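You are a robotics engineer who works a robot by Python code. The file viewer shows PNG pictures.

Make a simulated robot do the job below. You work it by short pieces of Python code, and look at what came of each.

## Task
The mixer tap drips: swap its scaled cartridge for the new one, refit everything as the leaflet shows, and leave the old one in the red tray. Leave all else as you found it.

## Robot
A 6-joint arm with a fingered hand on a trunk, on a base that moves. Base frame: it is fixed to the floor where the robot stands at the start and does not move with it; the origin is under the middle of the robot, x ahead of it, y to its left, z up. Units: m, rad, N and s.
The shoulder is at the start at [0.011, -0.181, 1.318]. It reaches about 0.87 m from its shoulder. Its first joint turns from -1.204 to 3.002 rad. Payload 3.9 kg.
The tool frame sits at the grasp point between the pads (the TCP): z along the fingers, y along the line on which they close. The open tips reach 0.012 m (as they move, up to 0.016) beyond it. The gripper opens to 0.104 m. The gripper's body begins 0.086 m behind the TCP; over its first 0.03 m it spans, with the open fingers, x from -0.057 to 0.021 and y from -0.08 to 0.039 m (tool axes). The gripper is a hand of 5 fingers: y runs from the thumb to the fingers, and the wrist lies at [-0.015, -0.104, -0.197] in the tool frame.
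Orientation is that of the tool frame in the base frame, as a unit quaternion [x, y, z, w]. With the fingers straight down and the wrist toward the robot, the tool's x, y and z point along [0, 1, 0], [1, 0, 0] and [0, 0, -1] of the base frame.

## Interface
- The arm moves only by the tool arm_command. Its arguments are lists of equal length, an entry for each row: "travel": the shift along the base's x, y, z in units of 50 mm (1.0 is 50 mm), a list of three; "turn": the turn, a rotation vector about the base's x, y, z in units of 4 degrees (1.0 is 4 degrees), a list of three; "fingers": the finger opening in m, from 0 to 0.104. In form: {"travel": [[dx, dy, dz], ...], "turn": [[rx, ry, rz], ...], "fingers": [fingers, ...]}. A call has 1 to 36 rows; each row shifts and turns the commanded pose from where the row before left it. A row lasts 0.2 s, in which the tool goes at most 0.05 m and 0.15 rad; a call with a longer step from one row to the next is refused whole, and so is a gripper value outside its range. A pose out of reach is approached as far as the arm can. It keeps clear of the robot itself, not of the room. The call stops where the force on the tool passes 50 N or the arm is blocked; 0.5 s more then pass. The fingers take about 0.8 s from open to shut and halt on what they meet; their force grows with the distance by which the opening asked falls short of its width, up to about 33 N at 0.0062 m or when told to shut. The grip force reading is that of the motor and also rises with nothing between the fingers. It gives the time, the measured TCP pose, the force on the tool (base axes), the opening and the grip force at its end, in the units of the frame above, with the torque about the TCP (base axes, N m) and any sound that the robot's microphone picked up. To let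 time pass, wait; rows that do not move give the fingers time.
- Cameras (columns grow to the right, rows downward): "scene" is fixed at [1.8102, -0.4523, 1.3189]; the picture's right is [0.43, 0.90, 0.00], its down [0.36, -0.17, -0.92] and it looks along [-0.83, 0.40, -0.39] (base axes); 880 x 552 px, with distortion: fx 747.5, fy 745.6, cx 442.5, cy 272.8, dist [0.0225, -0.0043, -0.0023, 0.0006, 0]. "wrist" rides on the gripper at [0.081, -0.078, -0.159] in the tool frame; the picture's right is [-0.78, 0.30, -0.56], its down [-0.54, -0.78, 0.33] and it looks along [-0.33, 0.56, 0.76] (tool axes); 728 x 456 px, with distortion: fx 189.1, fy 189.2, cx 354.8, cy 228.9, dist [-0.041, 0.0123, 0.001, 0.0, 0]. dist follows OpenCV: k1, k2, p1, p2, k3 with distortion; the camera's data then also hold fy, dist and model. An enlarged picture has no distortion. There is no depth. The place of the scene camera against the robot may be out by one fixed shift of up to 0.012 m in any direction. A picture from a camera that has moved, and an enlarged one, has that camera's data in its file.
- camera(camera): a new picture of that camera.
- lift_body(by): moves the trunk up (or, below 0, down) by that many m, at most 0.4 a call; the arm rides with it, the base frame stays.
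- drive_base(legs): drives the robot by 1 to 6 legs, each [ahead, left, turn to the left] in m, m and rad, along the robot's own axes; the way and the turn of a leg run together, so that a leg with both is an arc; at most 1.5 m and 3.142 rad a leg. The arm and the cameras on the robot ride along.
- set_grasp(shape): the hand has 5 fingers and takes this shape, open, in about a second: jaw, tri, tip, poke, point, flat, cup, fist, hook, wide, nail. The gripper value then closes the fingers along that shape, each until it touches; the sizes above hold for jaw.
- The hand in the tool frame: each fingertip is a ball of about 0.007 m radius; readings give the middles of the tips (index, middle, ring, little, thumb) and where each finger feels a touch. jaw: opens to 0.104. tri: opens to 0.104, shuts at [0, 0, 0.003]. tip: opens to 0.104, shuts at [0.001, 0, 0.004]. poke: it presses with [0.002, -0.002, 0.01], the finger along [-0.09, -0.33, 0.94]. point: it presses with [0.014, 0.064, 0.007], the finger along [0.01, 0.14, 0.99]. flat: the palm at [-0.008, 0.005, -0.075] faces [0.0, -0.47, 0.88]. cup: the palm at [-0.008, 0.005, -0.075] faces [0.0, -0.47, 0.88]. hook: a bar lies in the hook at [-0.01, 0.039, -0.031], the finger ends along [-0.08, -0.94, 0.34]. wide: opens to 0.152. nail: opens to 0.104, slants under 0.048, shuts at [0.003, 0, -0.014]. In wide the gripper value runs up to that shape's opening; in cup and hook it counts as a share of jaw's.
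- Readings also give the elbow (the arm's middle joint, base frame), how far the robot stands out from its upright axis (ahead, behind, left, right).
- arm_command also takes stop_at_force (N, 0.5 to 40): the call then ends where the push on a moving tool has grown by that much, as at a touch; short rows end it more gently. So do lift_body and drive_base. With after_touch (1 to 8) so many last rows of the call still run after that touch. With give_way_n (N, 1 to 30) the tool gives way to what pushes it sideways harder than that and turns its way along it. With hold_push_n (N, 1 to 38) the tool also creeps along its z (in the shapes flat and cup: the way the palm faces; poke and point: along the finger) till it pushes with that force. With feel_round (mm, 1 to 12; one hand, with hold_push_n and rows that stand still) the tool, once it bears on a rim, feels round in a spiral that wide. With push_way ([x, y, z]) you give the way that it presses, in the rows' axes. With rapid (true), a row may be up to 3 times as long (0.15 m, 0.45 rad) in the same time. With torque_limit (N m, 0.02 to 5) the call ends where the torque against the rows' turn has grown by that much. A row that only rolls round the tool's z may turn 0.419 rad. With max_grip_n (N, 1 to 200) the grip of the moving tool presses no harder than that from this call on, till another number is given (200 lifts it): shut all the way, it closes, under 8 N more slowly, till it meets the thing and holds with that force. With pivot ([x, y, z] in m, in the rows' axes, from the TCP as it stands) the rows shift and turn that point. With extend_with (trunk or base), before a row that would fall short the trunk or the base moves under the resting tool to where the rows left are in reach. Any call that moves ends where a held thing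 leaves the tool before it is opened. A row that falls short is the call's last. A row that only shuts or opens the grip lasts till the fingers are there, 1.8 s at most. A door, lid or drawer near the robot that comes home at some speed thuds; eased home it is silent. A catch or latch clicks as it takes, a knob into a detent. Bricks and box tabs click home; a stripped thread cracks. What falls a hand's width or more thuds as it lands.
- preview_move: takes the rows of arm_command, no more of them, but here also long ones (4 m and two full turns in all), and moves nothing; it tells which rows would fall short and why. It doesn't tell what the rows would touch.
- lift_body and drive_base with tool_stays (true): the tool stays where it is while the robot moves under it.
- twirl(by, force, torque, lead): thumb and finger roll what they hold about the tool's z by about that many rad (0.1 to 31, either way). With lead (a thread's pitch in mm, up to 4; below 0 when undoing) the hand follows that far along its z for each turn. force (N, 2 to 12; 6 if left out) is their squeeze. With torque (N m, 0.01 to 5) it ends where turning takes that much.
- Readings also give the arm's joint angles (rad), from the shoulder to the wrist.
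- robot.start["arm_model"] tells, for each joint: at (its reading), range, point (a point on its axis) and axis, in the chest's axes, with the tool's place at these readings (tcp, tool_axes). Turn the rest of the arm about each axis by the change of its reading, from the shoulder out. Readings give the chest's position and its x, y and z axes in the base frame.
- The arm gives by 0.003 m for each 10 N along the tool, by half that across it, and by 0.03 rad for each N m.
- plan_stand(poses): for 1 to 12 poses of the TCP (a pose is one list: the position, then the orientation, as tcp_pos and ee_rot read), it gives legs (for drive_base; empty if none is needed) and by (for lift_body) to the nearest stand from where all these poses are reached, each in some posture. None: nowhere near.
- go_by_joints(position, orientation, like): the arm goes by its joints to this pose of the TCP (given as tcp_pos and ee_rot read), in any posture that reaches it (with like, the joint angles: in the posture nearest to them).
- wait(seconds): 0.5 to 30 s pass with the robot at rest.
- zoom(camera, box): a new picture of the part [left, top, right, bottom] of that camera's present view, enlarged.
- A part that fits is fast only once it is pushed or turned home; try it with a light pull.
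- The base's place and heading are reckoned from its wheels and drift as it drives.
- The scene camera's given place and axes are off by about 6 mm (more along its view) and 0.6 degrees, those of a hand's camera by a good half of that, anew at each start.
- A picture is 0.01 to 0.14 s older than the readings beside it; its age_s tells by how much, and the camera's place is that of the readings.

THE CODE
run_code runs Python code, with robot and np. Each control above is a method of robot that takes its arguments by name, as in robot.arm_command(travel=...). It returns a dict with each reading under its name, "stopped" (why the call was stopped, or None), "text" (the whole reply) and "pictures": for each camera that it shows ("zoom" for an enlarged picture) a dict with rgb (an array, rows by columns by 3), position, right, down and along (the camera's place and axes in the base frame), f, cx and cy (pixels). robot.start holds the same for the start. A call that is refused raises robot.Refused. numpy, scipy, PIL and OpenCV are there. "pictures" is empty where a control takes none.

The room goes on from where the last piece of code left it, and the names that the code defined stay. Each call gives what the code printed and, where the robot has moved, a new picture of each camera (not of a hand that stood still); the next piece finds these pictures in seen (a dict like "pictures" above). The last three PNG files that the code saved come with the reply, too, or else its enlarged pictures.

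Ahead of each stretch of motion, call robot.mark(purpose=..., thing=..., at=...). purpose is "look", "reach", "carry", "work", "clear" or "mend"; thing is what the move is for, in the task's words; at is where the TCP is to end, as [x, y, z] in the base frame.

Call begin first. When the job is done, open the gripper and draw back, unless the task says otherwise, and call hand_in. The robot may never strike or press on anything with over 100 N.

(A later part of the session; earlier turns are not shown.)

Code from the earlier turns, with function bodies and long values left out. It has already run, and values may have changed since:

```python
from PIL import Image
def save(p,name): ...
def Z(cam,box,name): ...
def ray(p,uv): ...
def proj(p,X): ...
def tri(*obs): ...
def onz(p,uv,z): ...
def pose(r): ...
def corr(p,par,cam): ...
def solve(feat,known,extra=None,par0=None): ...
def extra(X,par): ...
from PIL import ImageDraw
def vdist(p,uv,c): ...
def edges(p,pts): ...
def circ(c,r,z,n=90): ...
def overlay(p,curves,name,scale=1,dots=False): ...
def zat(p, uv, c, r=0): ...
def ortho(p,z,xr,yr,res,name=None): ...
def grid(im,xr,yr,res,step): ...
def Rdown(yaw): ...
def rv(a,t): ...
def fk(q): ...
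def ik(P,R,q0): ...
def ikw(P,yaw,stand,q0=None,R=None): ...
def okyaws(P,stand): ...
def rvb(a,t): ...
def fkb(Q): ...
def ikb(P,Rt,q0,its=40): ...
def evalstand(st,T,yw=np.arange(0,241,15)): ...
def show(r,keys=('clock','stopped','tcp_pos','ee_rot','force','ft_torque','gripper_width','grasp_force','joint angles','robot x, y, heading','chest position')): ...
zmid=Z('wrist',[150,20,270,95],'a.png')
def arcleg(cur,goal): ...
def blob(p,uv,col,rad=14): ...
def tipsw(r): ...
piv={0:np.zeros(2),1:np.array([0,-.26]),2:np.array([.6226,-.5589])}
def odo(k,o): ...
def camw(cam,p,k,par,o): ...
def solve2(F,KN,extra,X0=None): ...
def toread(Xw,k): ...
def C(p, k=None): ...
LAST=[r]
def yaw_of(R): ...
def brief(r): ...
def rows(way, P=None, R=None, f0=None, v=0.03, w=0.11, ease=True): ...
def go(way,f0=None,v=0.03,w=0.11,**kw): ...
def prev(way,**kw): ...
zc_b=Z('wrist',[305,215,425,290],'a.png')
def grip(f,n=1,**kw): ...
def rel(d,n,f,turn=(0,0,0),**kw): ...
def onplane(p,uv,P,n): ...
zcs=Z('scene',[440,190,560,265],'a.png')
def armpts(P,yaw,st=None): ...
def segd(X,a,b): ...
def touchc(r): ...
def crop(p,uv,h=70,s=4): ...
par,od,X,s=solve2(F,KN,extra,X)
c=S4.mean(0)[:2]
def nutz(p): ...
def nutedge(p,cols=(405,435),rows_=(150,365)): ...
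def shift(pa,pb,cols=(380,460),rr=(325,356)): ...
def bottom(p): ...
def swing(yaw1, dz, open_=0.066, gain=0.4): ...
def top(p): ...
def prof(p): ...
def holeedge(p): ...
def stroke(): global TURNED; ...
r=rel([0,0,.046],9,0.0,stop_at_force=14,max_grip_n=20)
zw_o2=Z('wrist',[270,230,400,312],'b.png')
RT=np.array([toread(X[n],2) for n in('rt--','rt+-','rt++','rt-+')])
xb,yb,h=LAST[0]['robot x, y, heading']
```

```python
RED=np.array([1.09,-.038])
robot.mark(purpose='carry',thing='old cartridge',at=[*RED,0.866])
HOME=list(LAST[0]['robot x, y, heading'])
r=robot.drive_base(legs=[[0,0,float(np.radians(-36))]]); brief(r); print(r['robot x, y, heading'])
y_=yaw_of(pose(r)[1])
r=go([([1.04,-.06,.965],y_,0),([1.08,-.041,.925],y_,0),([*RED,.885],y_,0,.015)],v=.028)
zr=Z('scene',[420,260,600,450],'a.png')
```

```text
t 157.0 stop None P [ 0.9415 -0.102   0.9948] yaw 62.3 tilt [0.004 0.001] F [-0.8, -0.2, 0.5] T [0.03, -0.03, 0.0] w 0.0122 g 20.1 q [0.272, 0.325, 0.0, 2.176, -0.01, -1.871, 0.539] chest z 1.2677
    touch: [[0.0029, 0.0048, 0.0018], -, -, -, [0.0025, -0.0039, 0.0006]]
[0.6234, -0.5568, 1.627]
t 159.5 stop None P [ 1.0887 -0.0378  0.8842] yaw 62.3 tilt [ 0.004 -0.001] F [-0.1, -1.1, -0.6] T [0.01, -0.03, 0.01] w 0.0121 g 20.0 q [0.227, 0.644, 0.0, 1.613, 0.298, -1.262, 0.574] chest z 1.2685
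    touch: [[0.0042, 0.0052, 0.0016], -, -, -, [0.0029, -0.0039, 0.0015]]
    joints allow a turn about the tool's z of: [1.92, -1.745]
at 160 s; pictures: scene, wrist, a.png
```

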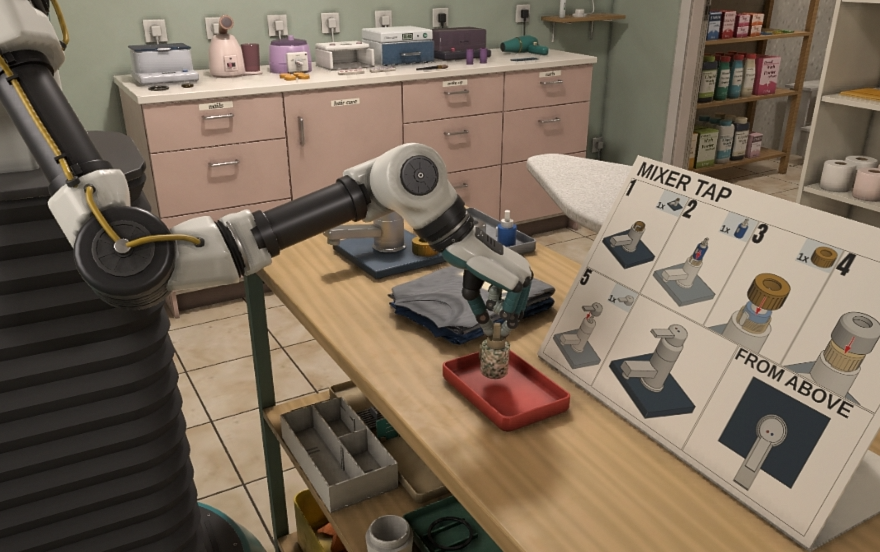

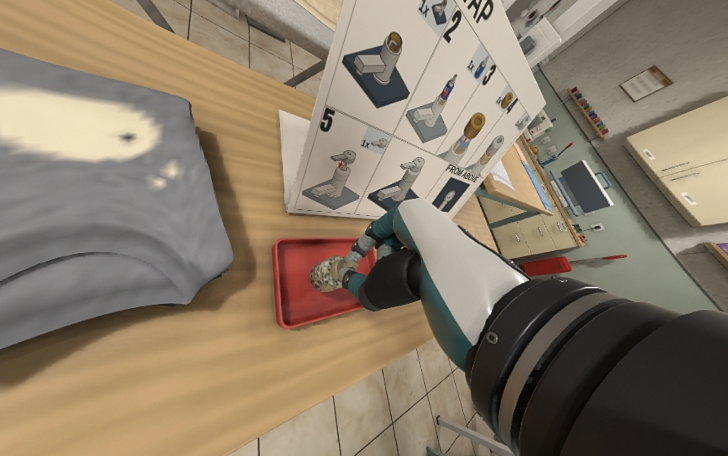

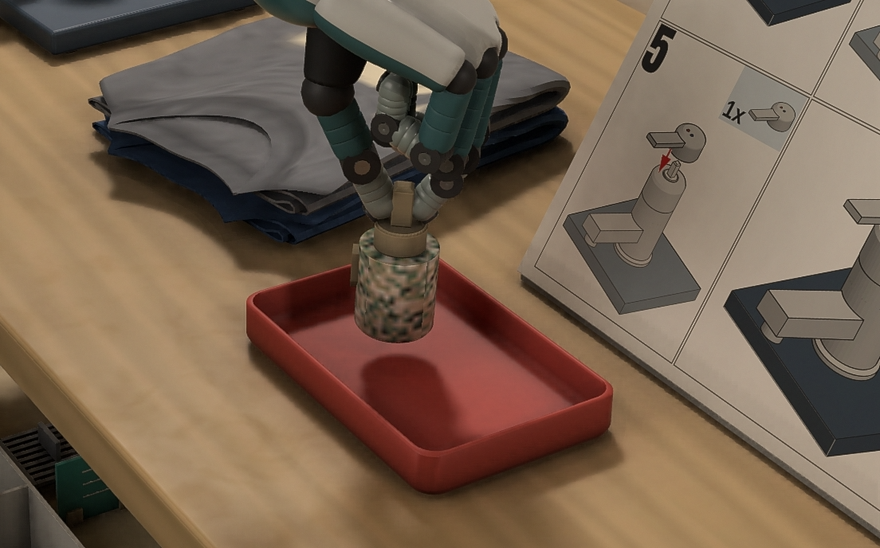

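```python
zlf=Z('wrist',[400,60,560,230],'b.png')
r=rel([0,0,-.026],8,0.0,stop_at_force=3.5)
print(r['stopped'])
if r['stopped']:
    robot.mark(purpose='clear',thing='old cartridge',at=[1.04,-.06,.96])
    r=robot.arm_command(travel=[[0,0,0],[0,0,0],[0,0,0],[0,0,.2],[0,0,.45],[-.2,-.1,.55],[-.4,-.15,.45],[-.4,-.15,.25]],turn=[[0,0,0]]*8,fingers=[.014,.022,.032,.034,.034,.034,.034,.034]); brief(r)
zr=Z('scene',[420,300,600,450],'a.png')
```

```text
t 161.6 stop stopped in row 8: the force on the tool changed by as much as was asked; the commanded pose now lies on the row's line, as far along as the tool got P [ 1.0887 -0.0372  0.8671] yaw 62.3 tilt [0.004 0.001] F [0.3, -0.9, 1.3] T [0.01, -0.04, 0.03] w 0.0123 g 19.9 q [0.222, 0.62, 0.0, 1.569, 0.276, -1.215, 0.564] chest z 1.2685
    touch: [[0.0031, 0.0041, 0.0021], -, -, -, [0.0015, -0.0052, 0.0024]]
    joints allow a turn about the tool's z of: [1.92, -1.571]
    stopped in row 8: the force on the tool changed by as much as was asked; the commanded pose now lies on the row's line, as far along as the tool got
stopped in row 8: the force on the tool changed by as much as was asked; the commanded pose now lies on the row's line, as far along as the tool got
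t 164.4 stop None P [ 1.0396 -0.0584  0.9615] yaw 62.2 tilt [0.006 0.001] F [-0.3, -0.9, -0.3] T [-0.02, 0.02, -0.01] w 0.0345 g 0.0 q [0.234, 0.663, 0.0, 1.906, 0.302, -1.548, 0.665] chest z 1.2685
    joints allow a turn about the tool's z of: [1.222, -1.92]
at 164 s; pictures: scene, wrist, b.png, a.png
```

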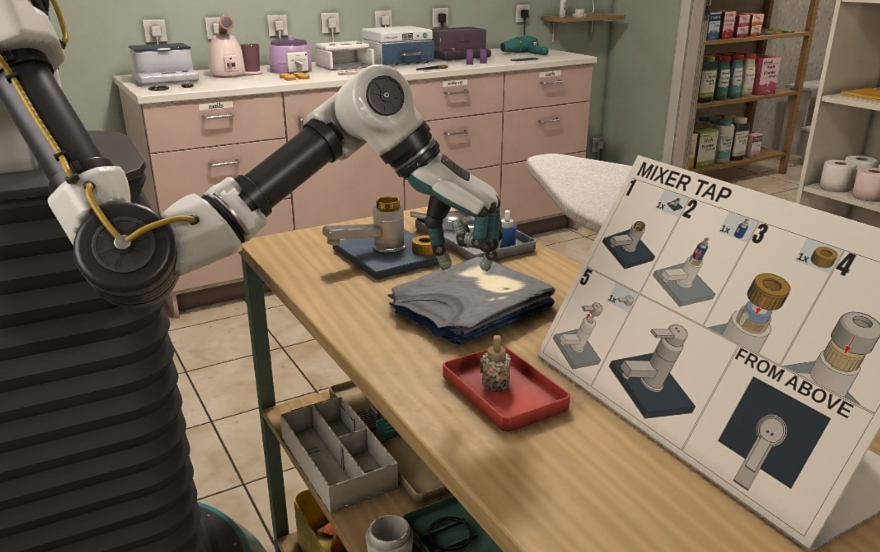

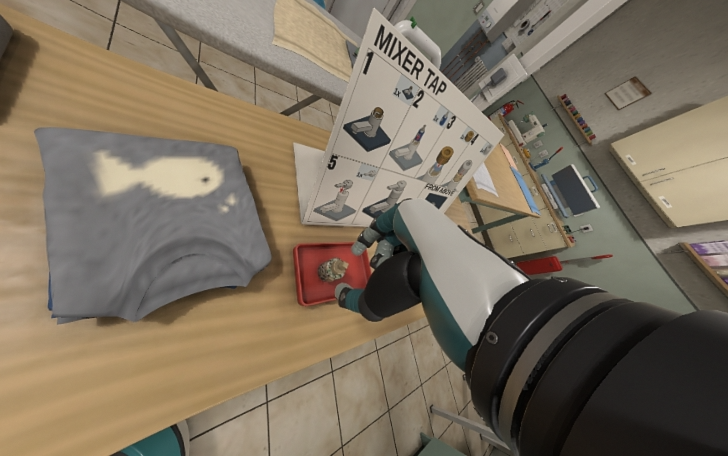

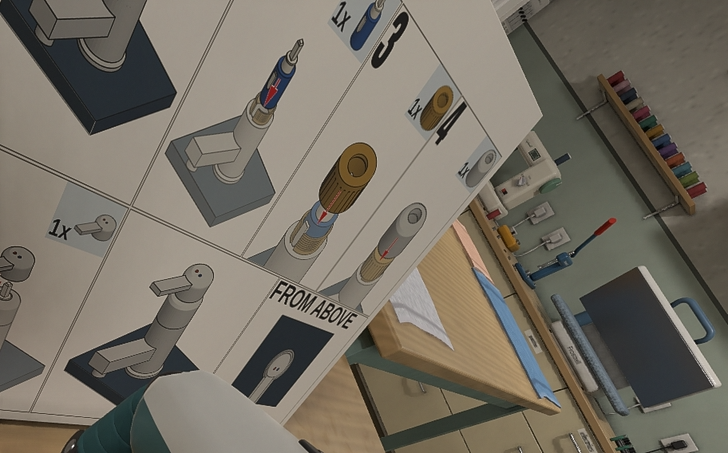

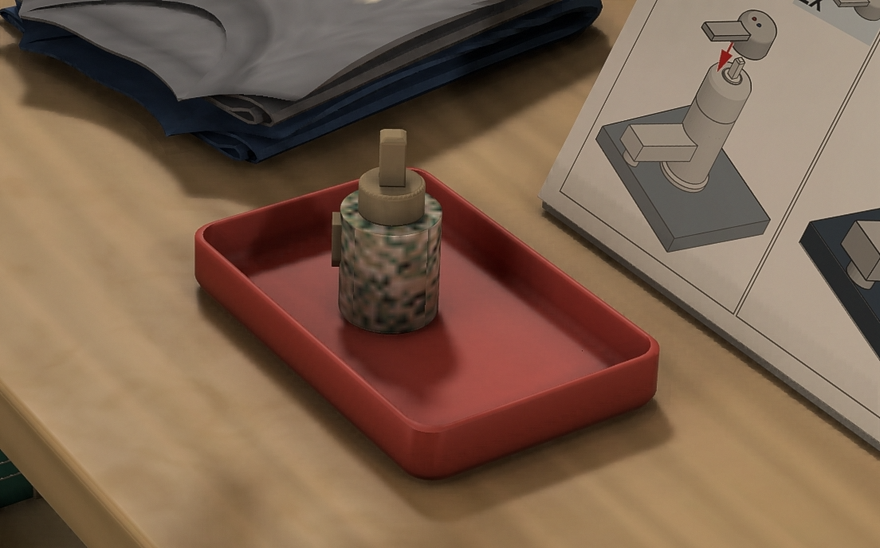

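```python
robot.mark(purpose='reach',thing='new cartridge',at=[0.66,0.212,0.841])
cur=LAST[0]['robot x, y, heading']
r=robot.drive_base(legs=[[0,0,float(HOME[2]-cur[2])]]); brief(r); print(r['robot x, y, heading'],HOME)
r=robot.set_grasp(shape='tri'); brief(r)
r3=r
zw_p=Z('wrist',[170,240,380,420],'a.png'); 
zw_q=Z('wrist',[270,180,400,262],'b.png'); 
zs_p=Z('scene',[400,120,520,210],'c.png')
```

```text
t 166.6 stop None P [0.665  0.0911 0.961 ] yaw 98.4 tilt [0.006 0.   ] F [0.5, 1.2, -0.7] T [-0.02, 0.0, 0.0] w 0.0345 g 0.0 q [0.236, 0.663, 0.0, 1.904, 0.304, -1.548, 0.663] chest z 1.2679
[0.622, -0.5564, 2.253] [0.6224, -0.559, 2.26]
t 167.5 stop None P [0.6653 0.0912 0.961 ] yaw 98.3 tilt [0.006 0.002] F [0.3, -0.3, -0.7] T [-0.03, 0.04, 0.01] w 0.1006 g 0.0 q [0.236, 0.663, 0.0, 1.906, 0.304, -1.548, 0.663] chest z 1.2679
at 167 s; pictures: scene, wrist, a.png, b.png, c.png
```

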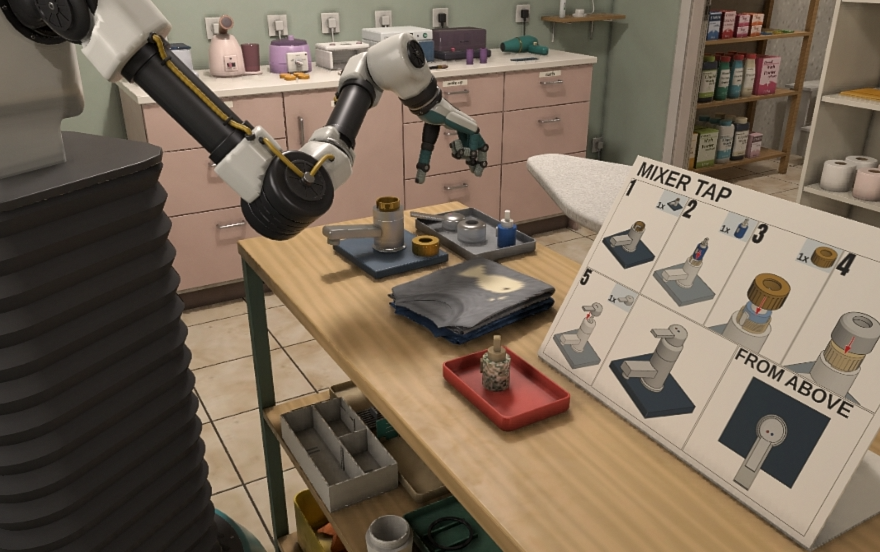

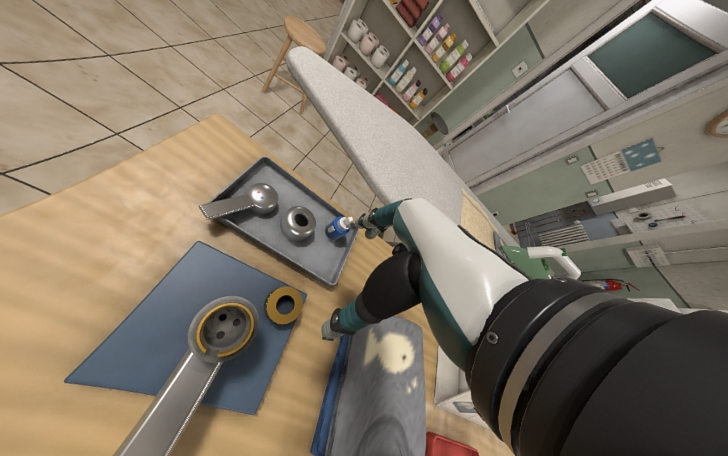

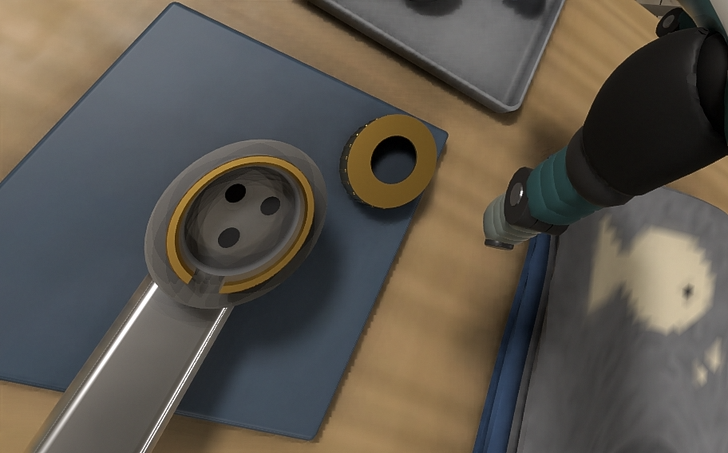

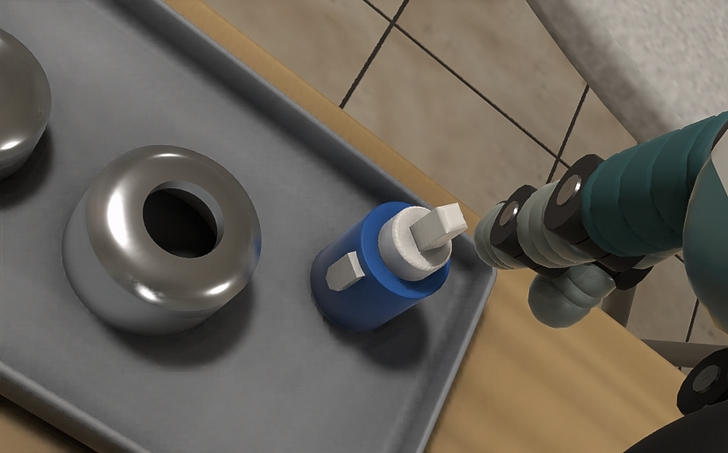

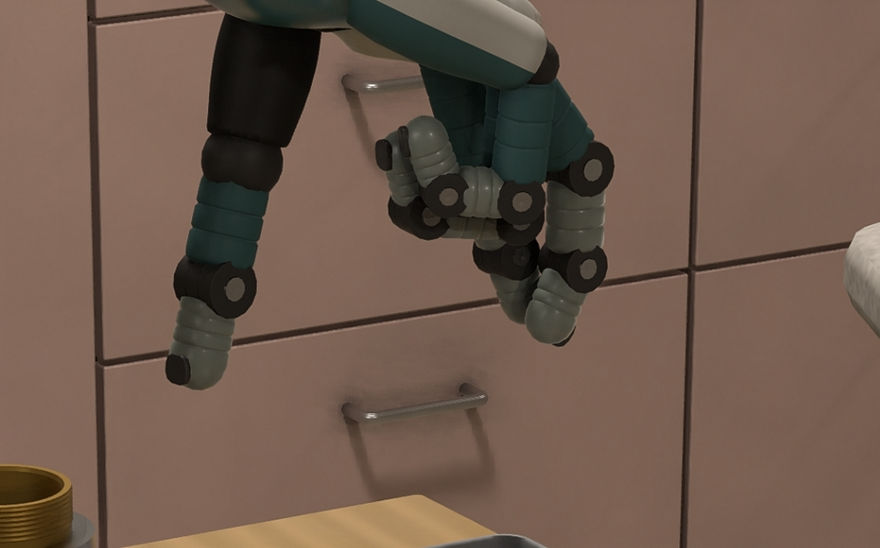

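```python
zb_=Z('wrist',[175,285,275,375],'a.png')
def orthoimg(p,z,cx,half,res=0.0001,curves=()):
    xr=(cx[0]-half,cx[0]+half);yr=(cx[1]-half,cx[1]+half)
    im=Image.fromarray(ortho(p,z,xr,yr,res));d=ImageDraw.Draw(im)
    for rr,col in curves:
        for t in np.linspace(0,2*np.pi,120): d.point((half/res-rr/res*np.sin(t),half/res-rr/res*np.cos(t)),fill=col)
    d.line([half/res-6,half/res,half/res+6,half/res],fill='cyan');d.line([half/res,half/res-6,half/res,half/res+6],fill='cyan')
    return np.asarray(im)
Image.fromarray(np.hstack([orthoimg(zb_,.911,c,.03,curves=[(.021,'red'),(.0185,'cyan')]),orthoimg(zb_,.897,c,.03,curves=[(.0277,'red')])])).save('a.png')
print(proj(C(zw_p),[toread(X[n],2) for n in ('p-+','p++','p+-')]), 'seen (173,1),(449,133),(312,441)')
print(proj(C(zs_p),tipsw(r3)),'seen index(520,298) middle(551,319) thumb(201,364)')
print('stem top',tri((C(zcs),(494,152)),(C(zc_b),(437,207)),(C(zmid),(273,79))), tri((C(zcs),(494,152)),(C(zw_q),(452,219))))
zq=Z('wrist',[318,205,368,250],'b.png')
```

```text
[[168.2656   0.4354]
 [445.452  133.3164]
 [308.5584 441.6506]] seen (173,1),(449,133),(312,441)
[[519.7469 303.0912]
 [549.9288 317.6274]
 [399.6473 155.0763]
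 [423.079  136.5729]
 [199.4395 365.0797]] seen index(520,298) middle(551,319) thumb(201,364)
stem top (array([0.6613, 0.2113, 0.8748]), [0.0004, 0.001, 0.0007]) (array([0.6613, 0.212 , 0.875 ]), [0.0003, 0.0003])
at 167 s; pictures: a.png, b.png
```

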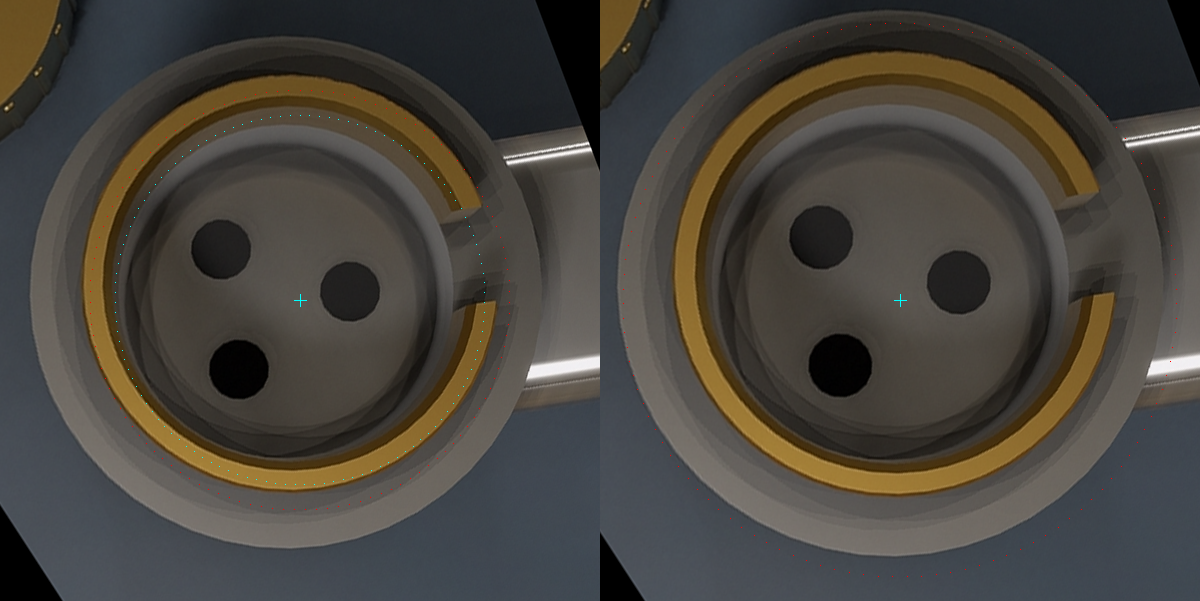

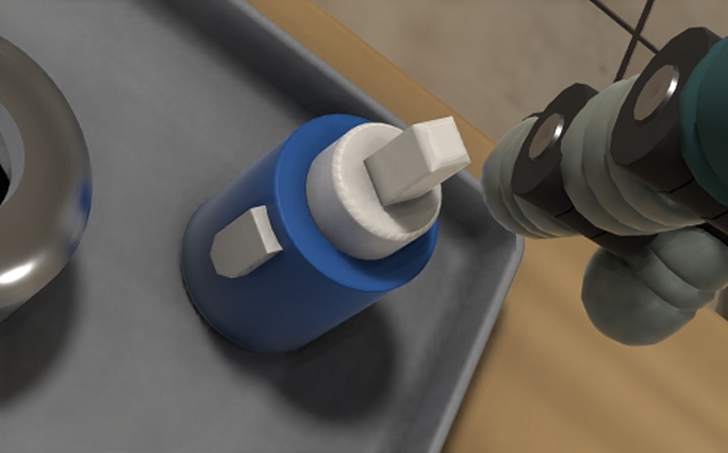

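```python
piv[3]=piv[2]; od[3]=od[2]-np.array([.0015,.0008,0]); 
for p in (zw_p,zw_q,zb_,zq): p['k']=3
CUR=3
c=np.array([.6093,-.0008])
NEW=tri((C(zcs),(494,152)),(C(zw_q),(452,219)),(C(zc_b),(437,207)));print(NEW)
nc=NEW[0][:2]; zt_=NEW[0][2]
Image.fromarray(np.hstack([orthoimg(zq,zt_-.0295,nc,.025,curves=[(.0175,'red')]),orthoimg(zq,zt_-.033,nc,.025,curves=[(.0175,'red'),(.021,'cyan')])])).save('a.png')
Image.fromarray(np.hstack([orthoimg(zc_b,zt_-.033,nc,.025,curves=[(.0175,'red'),(.021,'cyan')]),orthoimg(zq,zt_-.0015,nc,.025,curves=[(.0064,'red')])])).save('b.png')
print([vdist(C(zcs),uv,nc) for uv in [(420,300),(557,300)]],zat(C(zcs),(489,287),nc,.0175),zat(C(zcs),(491,238),nc,.0115))
```

```text
(array([0.6619, 0.2128, 0.8741]), [0.0005, 0.0004, 0.0007])
[np.float64(-0.017268480631193298), np.float64(0.017506277818511887)] [0.6771 0.2041 0.8447] [0.672  0.2072 0.8556]
at 167 s; pictures: a.png, b.png
```

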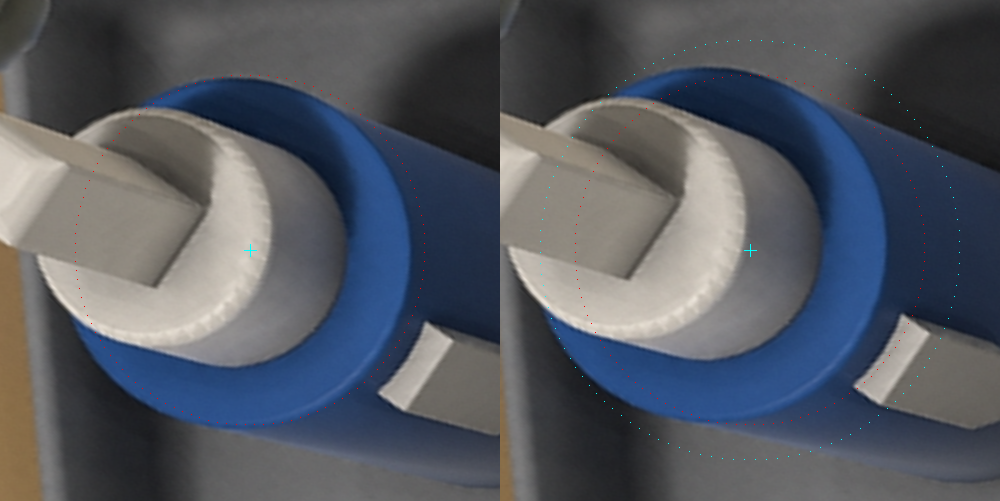

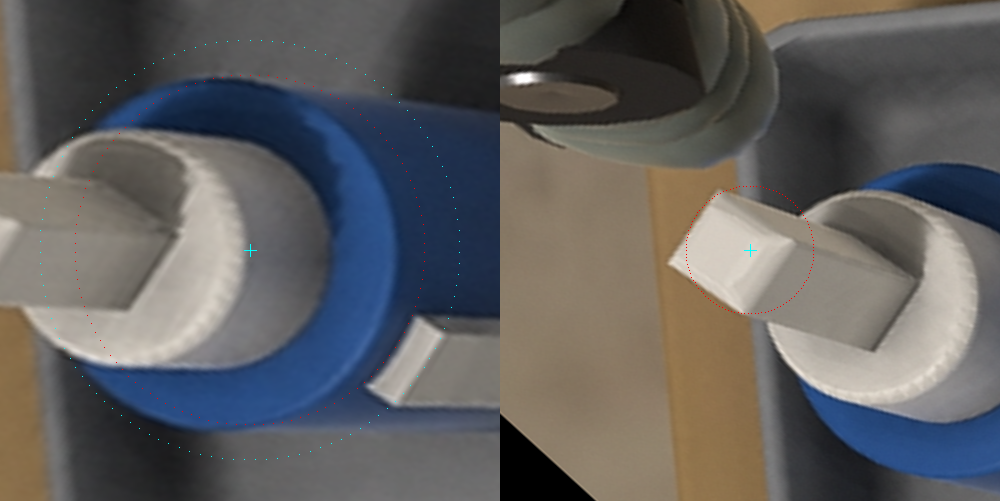

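```python
nc=np.array([.6618,.2134])
robot.mark(purpose='reach',thing='new cartridge',at=[*nc,0.841])
way=[([.663,.17,.935],103,.07),([*nc,.90],105,.052,.024),([*nc,.868],105,.052,.016)]
prev(way+[([*nc,.841],105,.05)])
r=go(way,f0=.1,v=.028)
zw_r=Z('wrist',[280,220,410,302],'b.png'); zw_r['k']=3
overlay(zw_r,[circ(nc,.0175,.845),circ(nc,.0115,.856),np.array([[*nc,.8745]])],'b.png',1.5)
```

```text
every row is in reach
fingertips at the last pose, as now bent (base frame): [[0.639, 0.267, 0.837], [0.657, 0.269, 0.837], [0.687, 0.214, 0.896], [0.698, 0.216, 0.903], [0.676, 0.158, 0.839]]
t 169.6 stop None P [0.6611 0.2149 0.8677] yaw 105.3 tilt [-0.002  0.002] F [0.0, 0.3, 0.5] T [0.0, -0.02, 0.0] w 0.0518 g 0.1 q [0.578, 0.522, 0.0, 1.115, 0.309, -1.086, 0.218] chest z 1.2667
    joints allow a turn about the tool's z of: [1.222, -0.873]
at 170 s; pictures: scene, wrist, b.png
```

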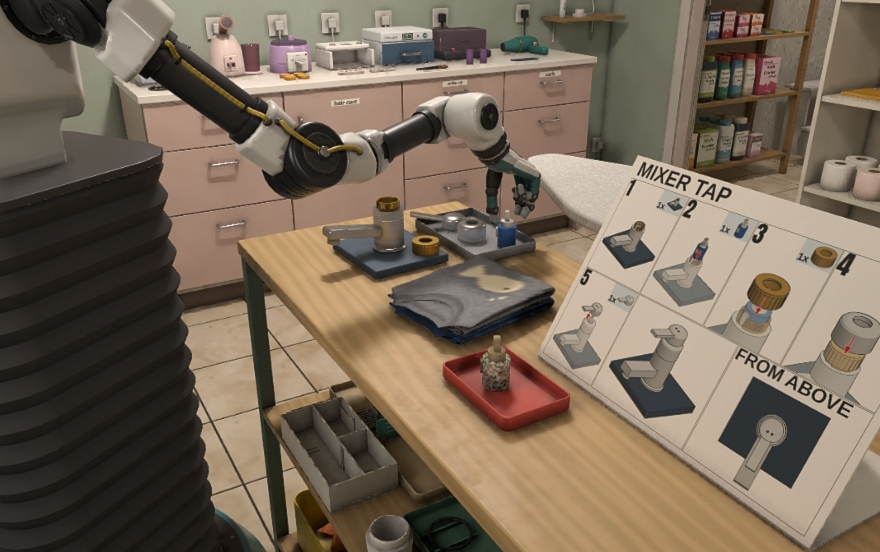

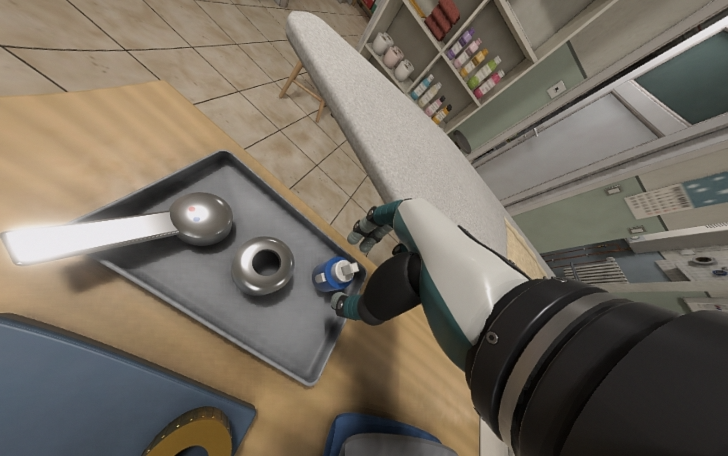

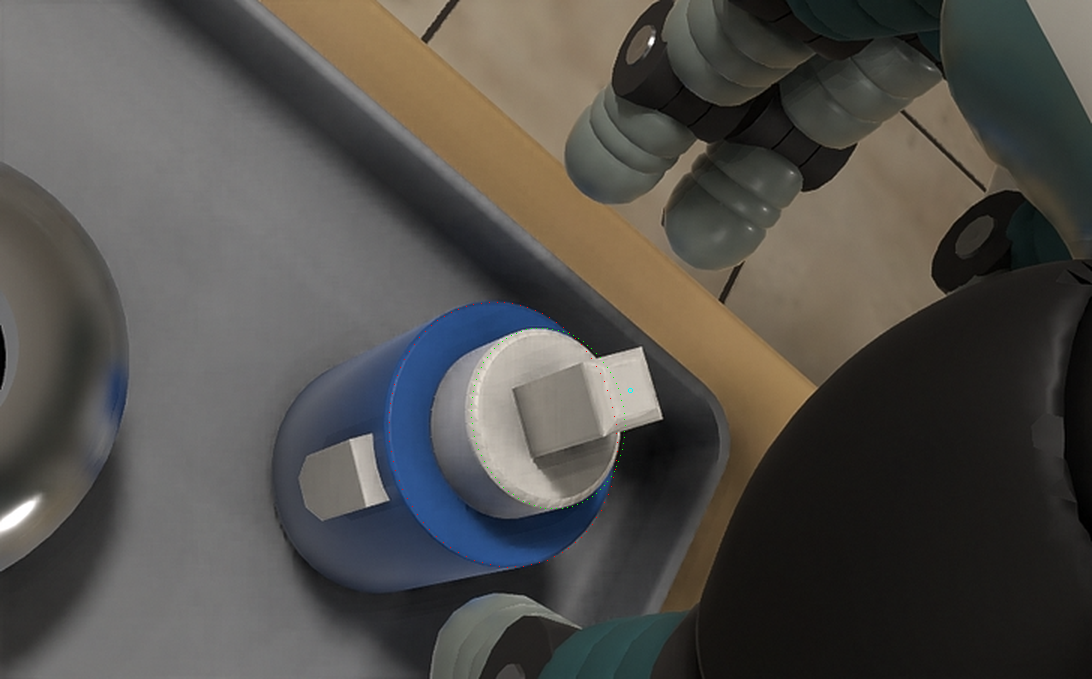

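```python
tg=[.6617,.2140,.8408]
r=go([(tg,105.2,.05,.007),(tg,105.2,.043),(tg,105.2,.038),(tg,105.2,0.0),(tg,105.2,0.0)],max_grip_n=14)
print(r['fingertips']);print(touchc(r)); G_new=r
zs_s=Z('scene',[460,185,560,255],'a.png')
zw_s=Z('wrist',[280,220,410,302],'b.png'); zw_s['k']=3
```

```text
t 172.5 stop None P [0.6617 0.2134 0.8396] yaw 105.3 tilt [-0.002  0.002] F [0.3, 0.7, 0.2] T [0.03, 0.02, 0.0] w 0.0304 g 9.7 q [0.572, 0.503, 0.0, 1.044, 0.298, -1.011, 0.206] chest z 1.2667
    mean force: [0.15, 0.09, 0.42]
    touch: [[0.0088, 0.0176, 0.0041], [-0.0062, 0.0154, 0.0029], -, -, [0.0013, -0.0161, 0.0033]]
    joints allow a turn about the tool's z of: [1.222, -0.698]
[[0.0089, 0.0227, 0.0036], [-0.0087, 0.0207, 0.0025], [-0.0255, -0.0069, -0.0578], [-0.0356, -0.008, -0.0642], [0.0004, -0.0223, 0.003]]
(array([0.0036, 0.0011]), np.float64(0.0173294734210144), array([0.658 , 0.2135, 0.8362]))
at 173 s; pictures: scene, wrist, a.png, b.png
```

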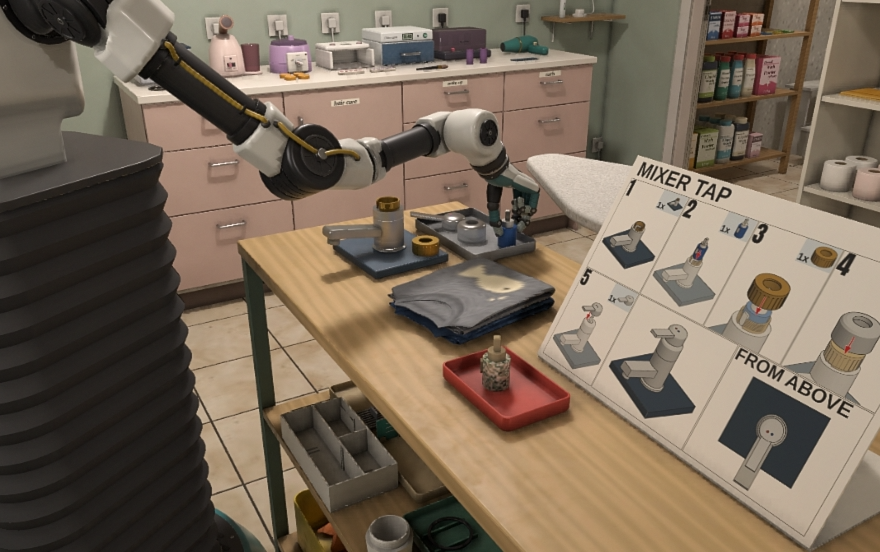

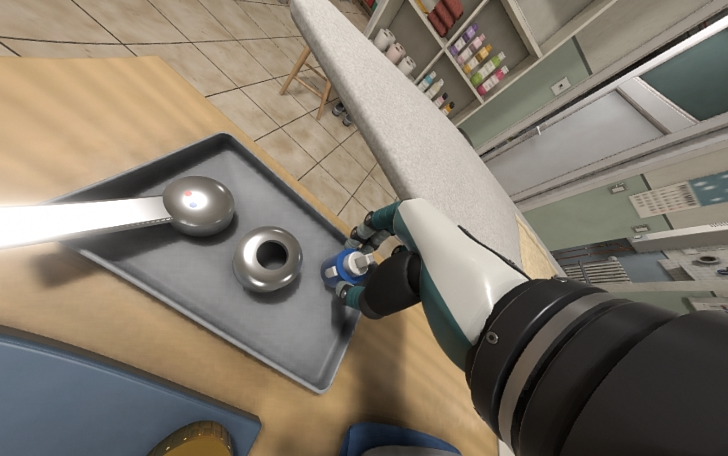

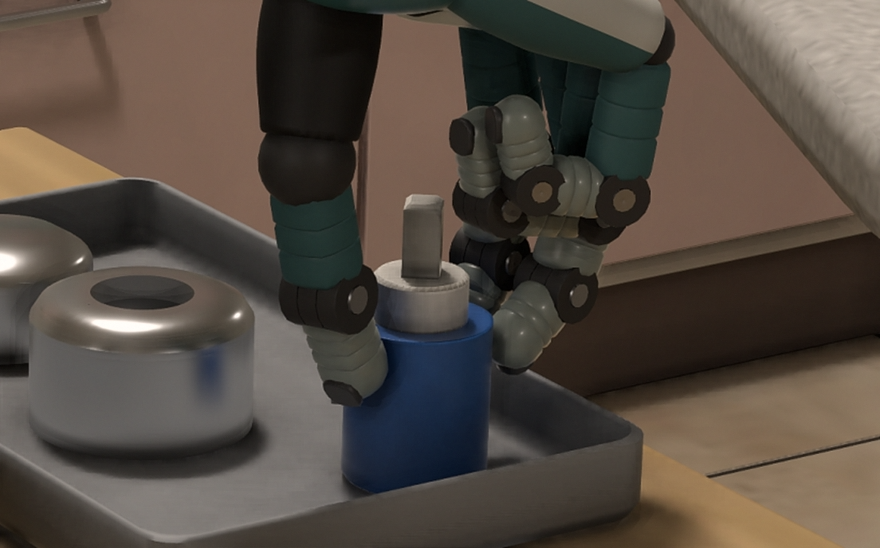

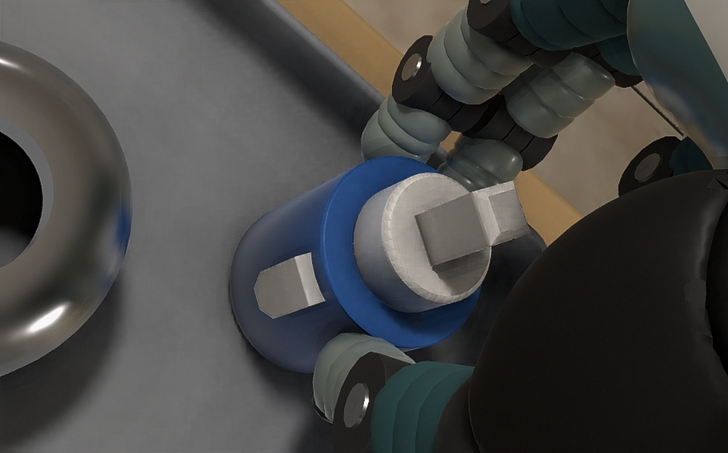

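```python
robot.mark(purpose='carry',thing='new cartridge',at=[*c,0.916])
r=go([([.6617,.2134,.865],105.3,0,.013),([.657,.195,.915],110,0),([.64,.12,.962],125,0),([.617,.03,.972],143,0),([*c,.967],148,0,.016),([*c,.955],148.2,0,.006)],v=.028)
print(r['fingertips'])
zs_t=Z('scene',[340,155,440,225],'a.png')
zw_t=Z('wrist',[280,225,410,307],'b.png'); zw_t['k']=3
```

```text
t 177.1 stop None P [ 0.6086 -0.0015  0.9556] yaw 147.9 tilt [ 0.005 -0.002] F [-0.3, 0.3, 0.0] T [0.0, -0.01, 0.0] w 0.0274 g 14.1 q [0.052, 0.855, 0.0, 2.138, 0.871, -1.325, 0.12] chest z 1.2671
    touch: [[0.008, 0.0179, 0.0036], [-0.0055, 0.0146, 0.0046], -, -, [0.0018, -0.0167, 0.0033]]
    joints allow a turn about the tool's z of: [1.745, -1.222]
[[0.0086, 0.0224, 0.0039], [-0.0084, 0.0194, 0.0047], [-0.0248, -0.0043, -0.0646], [-0.0366, -0.0058, -0.0706], [0.0007, -0.0209, 0.0035]]
at 177 s; pictures: scene, wrist, a.png, b.png
```

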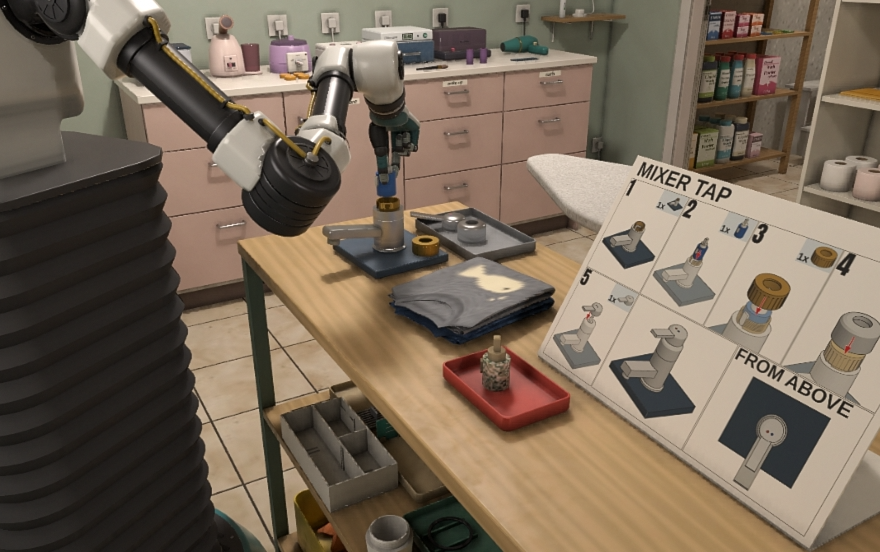

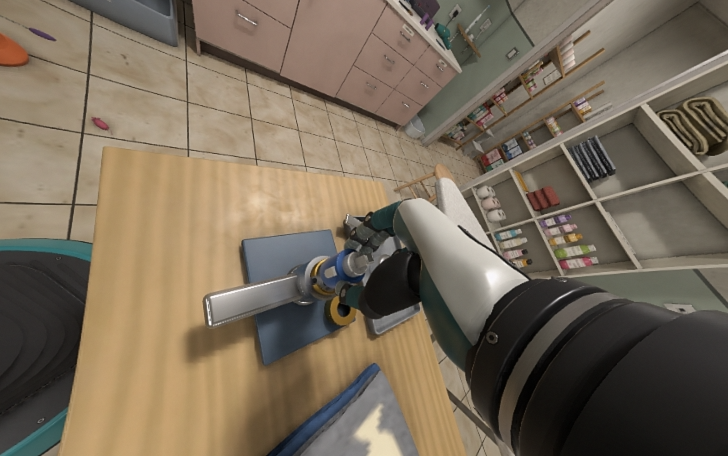

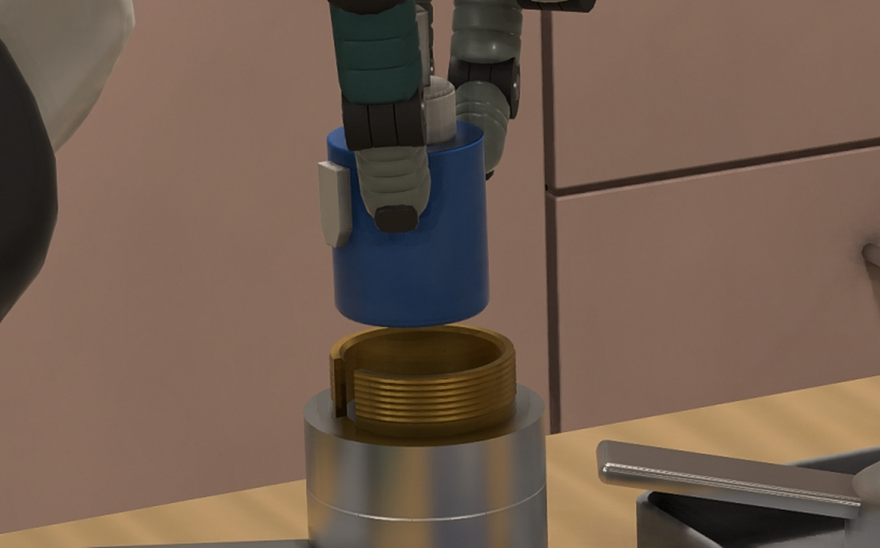

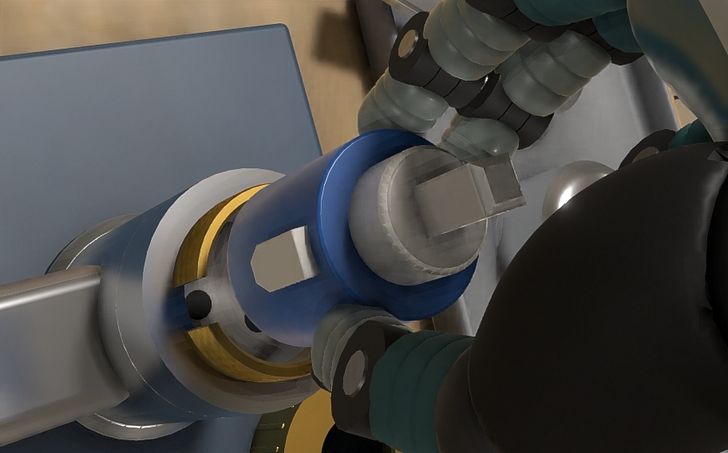

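```python
def stretch(a):
    a=a.astype(float);return (np.clip(a/np.percentile(a,99),0,1)**.7*255).astype('uint8')
P,R=pose(LAST[0]); zbot=P[2]-.0356
ims=[orthoimg(zw_t,.911,c,.025,curves=[(.0209,'red'),(.0186,'cyan')]),orthoimg(zw_t,zbot+.0005,c,.025,curves=[(.0175,'red')]),orthoimg(zw_t,zbot+.0405,c,.025,curves=[(.0175,'red')])]
Image.fromarray(stretch(np.hstack(ims))).save('a.png')
for n,uvs in [('ring',[(330,350),(515.5,348)]),('bot',[(335.5,297),(490,292)]),('top',[(327,143),(484,137)])]:
    d=[vdist(C(zs_t),uv,c) for uv in uvs];print(n,np.round(d,4),np.mean(d).round(4))
print(zat(C(zs_t),(413,327),c,.0175),zat(C(zs_t),(423,376),c,.021),zbot)
```

```text
ring [-0.0205  0.0213] 0.0004
bot [-0.0188  0.0159] -0.0015
top [-0.0194  0.0155] -0.0019
[ 0.6251 -0.0084  0.9207] [ 0.6291 -0.0079  0.9104] 0.92
at 177 s; pictures: a.png
```

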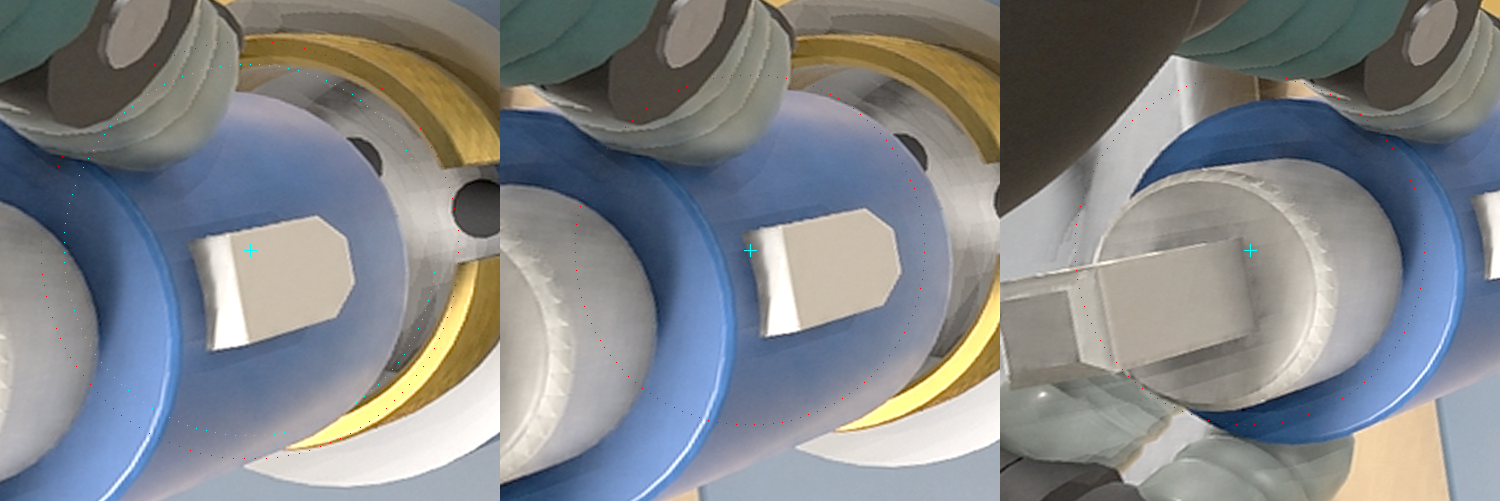

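```python
robot.mark(purpose='work',thing='new cartridge',at=[*c,0.921])
tr=[[.0013/.05,.0007/.05,-.001/.05]]*2+[[0,0,-.003/.05]]*5
tu=[[0,.6/4,0]]*2+[[0,0,0]]*5
r=robot.arm_command(travel=tr,turn=tu,fingers=[0.0]*7,stop_at_force=4); brief(r)
zs_t=Z('scene',[340,155,440,225],'a.png')
zw_t=Z('wrist',[280,225,410,307],'b.png'); zw_t['k']=3
```

```text
t 178.9 stop None P [0.611  0.0013 0.9398] yaw 147.7 tilt [-0.021 -0.003] F [-0.1, -1.0, 0.5] T [-0.02, -0.01, -0.03] w 0.0274 g 13.7 q [0.007, 0.867, 0.0, 2.11, 0.878, -1.237, 0.105] chest z 1.2671
    touch: [[0.0083, 0.0168, 0.0038], [-0.0059, 0.0141, 0.0026], -, -, [0.0018, -0.0172, 0.0029]]
    joints allow a turn about the tool's z of: [1.92, -1.222]
at 179 s; pictures: scene, wrist, a.png, b.png
```

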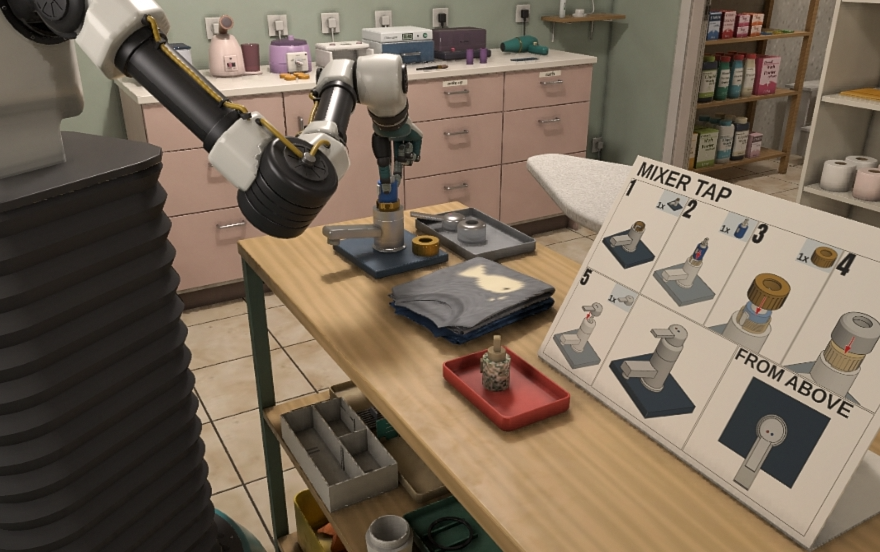

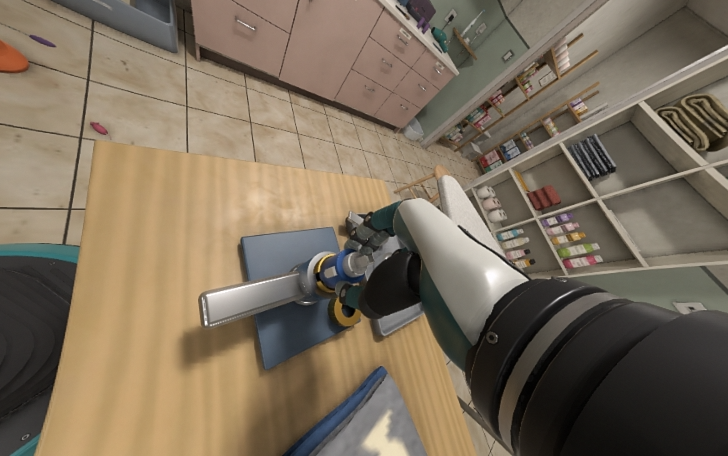

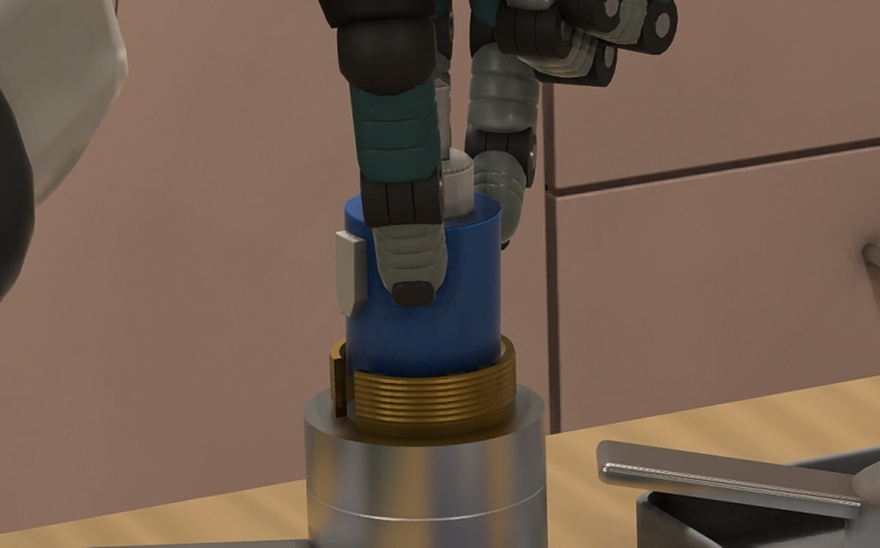

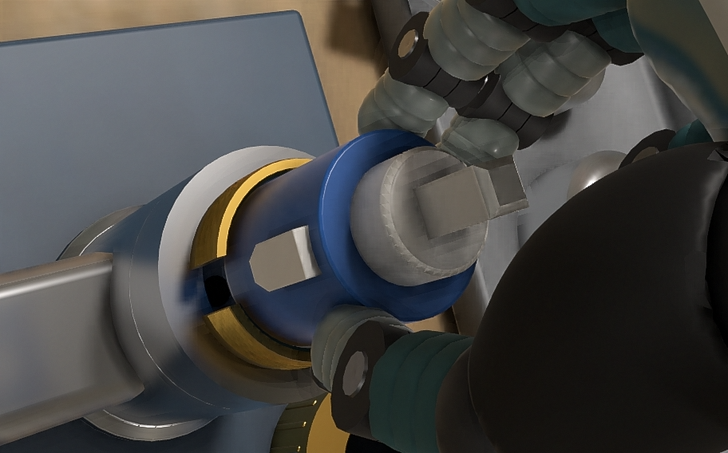

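```python
r=rel([-.0003,-.0005,-.024],8,0.0,stop_at_force=4)
zs_t=Z('scene',[340,165,440,235],'a.png')
zw_t=Z('wrist',[280,225,410,307],'b.png'); zw_t['k']=3
```

```text
t 181.2 stop stopped in row 8: the force on the tool changed by as much as was asked; the commanded pose now lies on the row's line, as far along as the tool got P [0.6115 0.0006 0.9198] yaw 147.7 tilt [-0.021  0.   ] F [1.2, -0.5, 2.4] T [-0.02, 0.0, -0.02] w 0.0273 g 13.7 q [-0.005, 0.808, 0.0, 2.08, 0.836, -1.23, 0.058] chest z 1.2671
    touch: [[0.0078, 0.0166, 0.0035], [-0.007, 0.0165, 0.0045], -, -, [0.001, -0.0169, 0.004]]
    joints allow a turn about the tool's z of: [1.92, -1.396]
    stopped in row 8: the force on the tool changed by as much as was asked; the commanded pose now lies on the row's line, as far along as the tool got
at 181 s; pictures: scene, wrist, a.png, b.png
```

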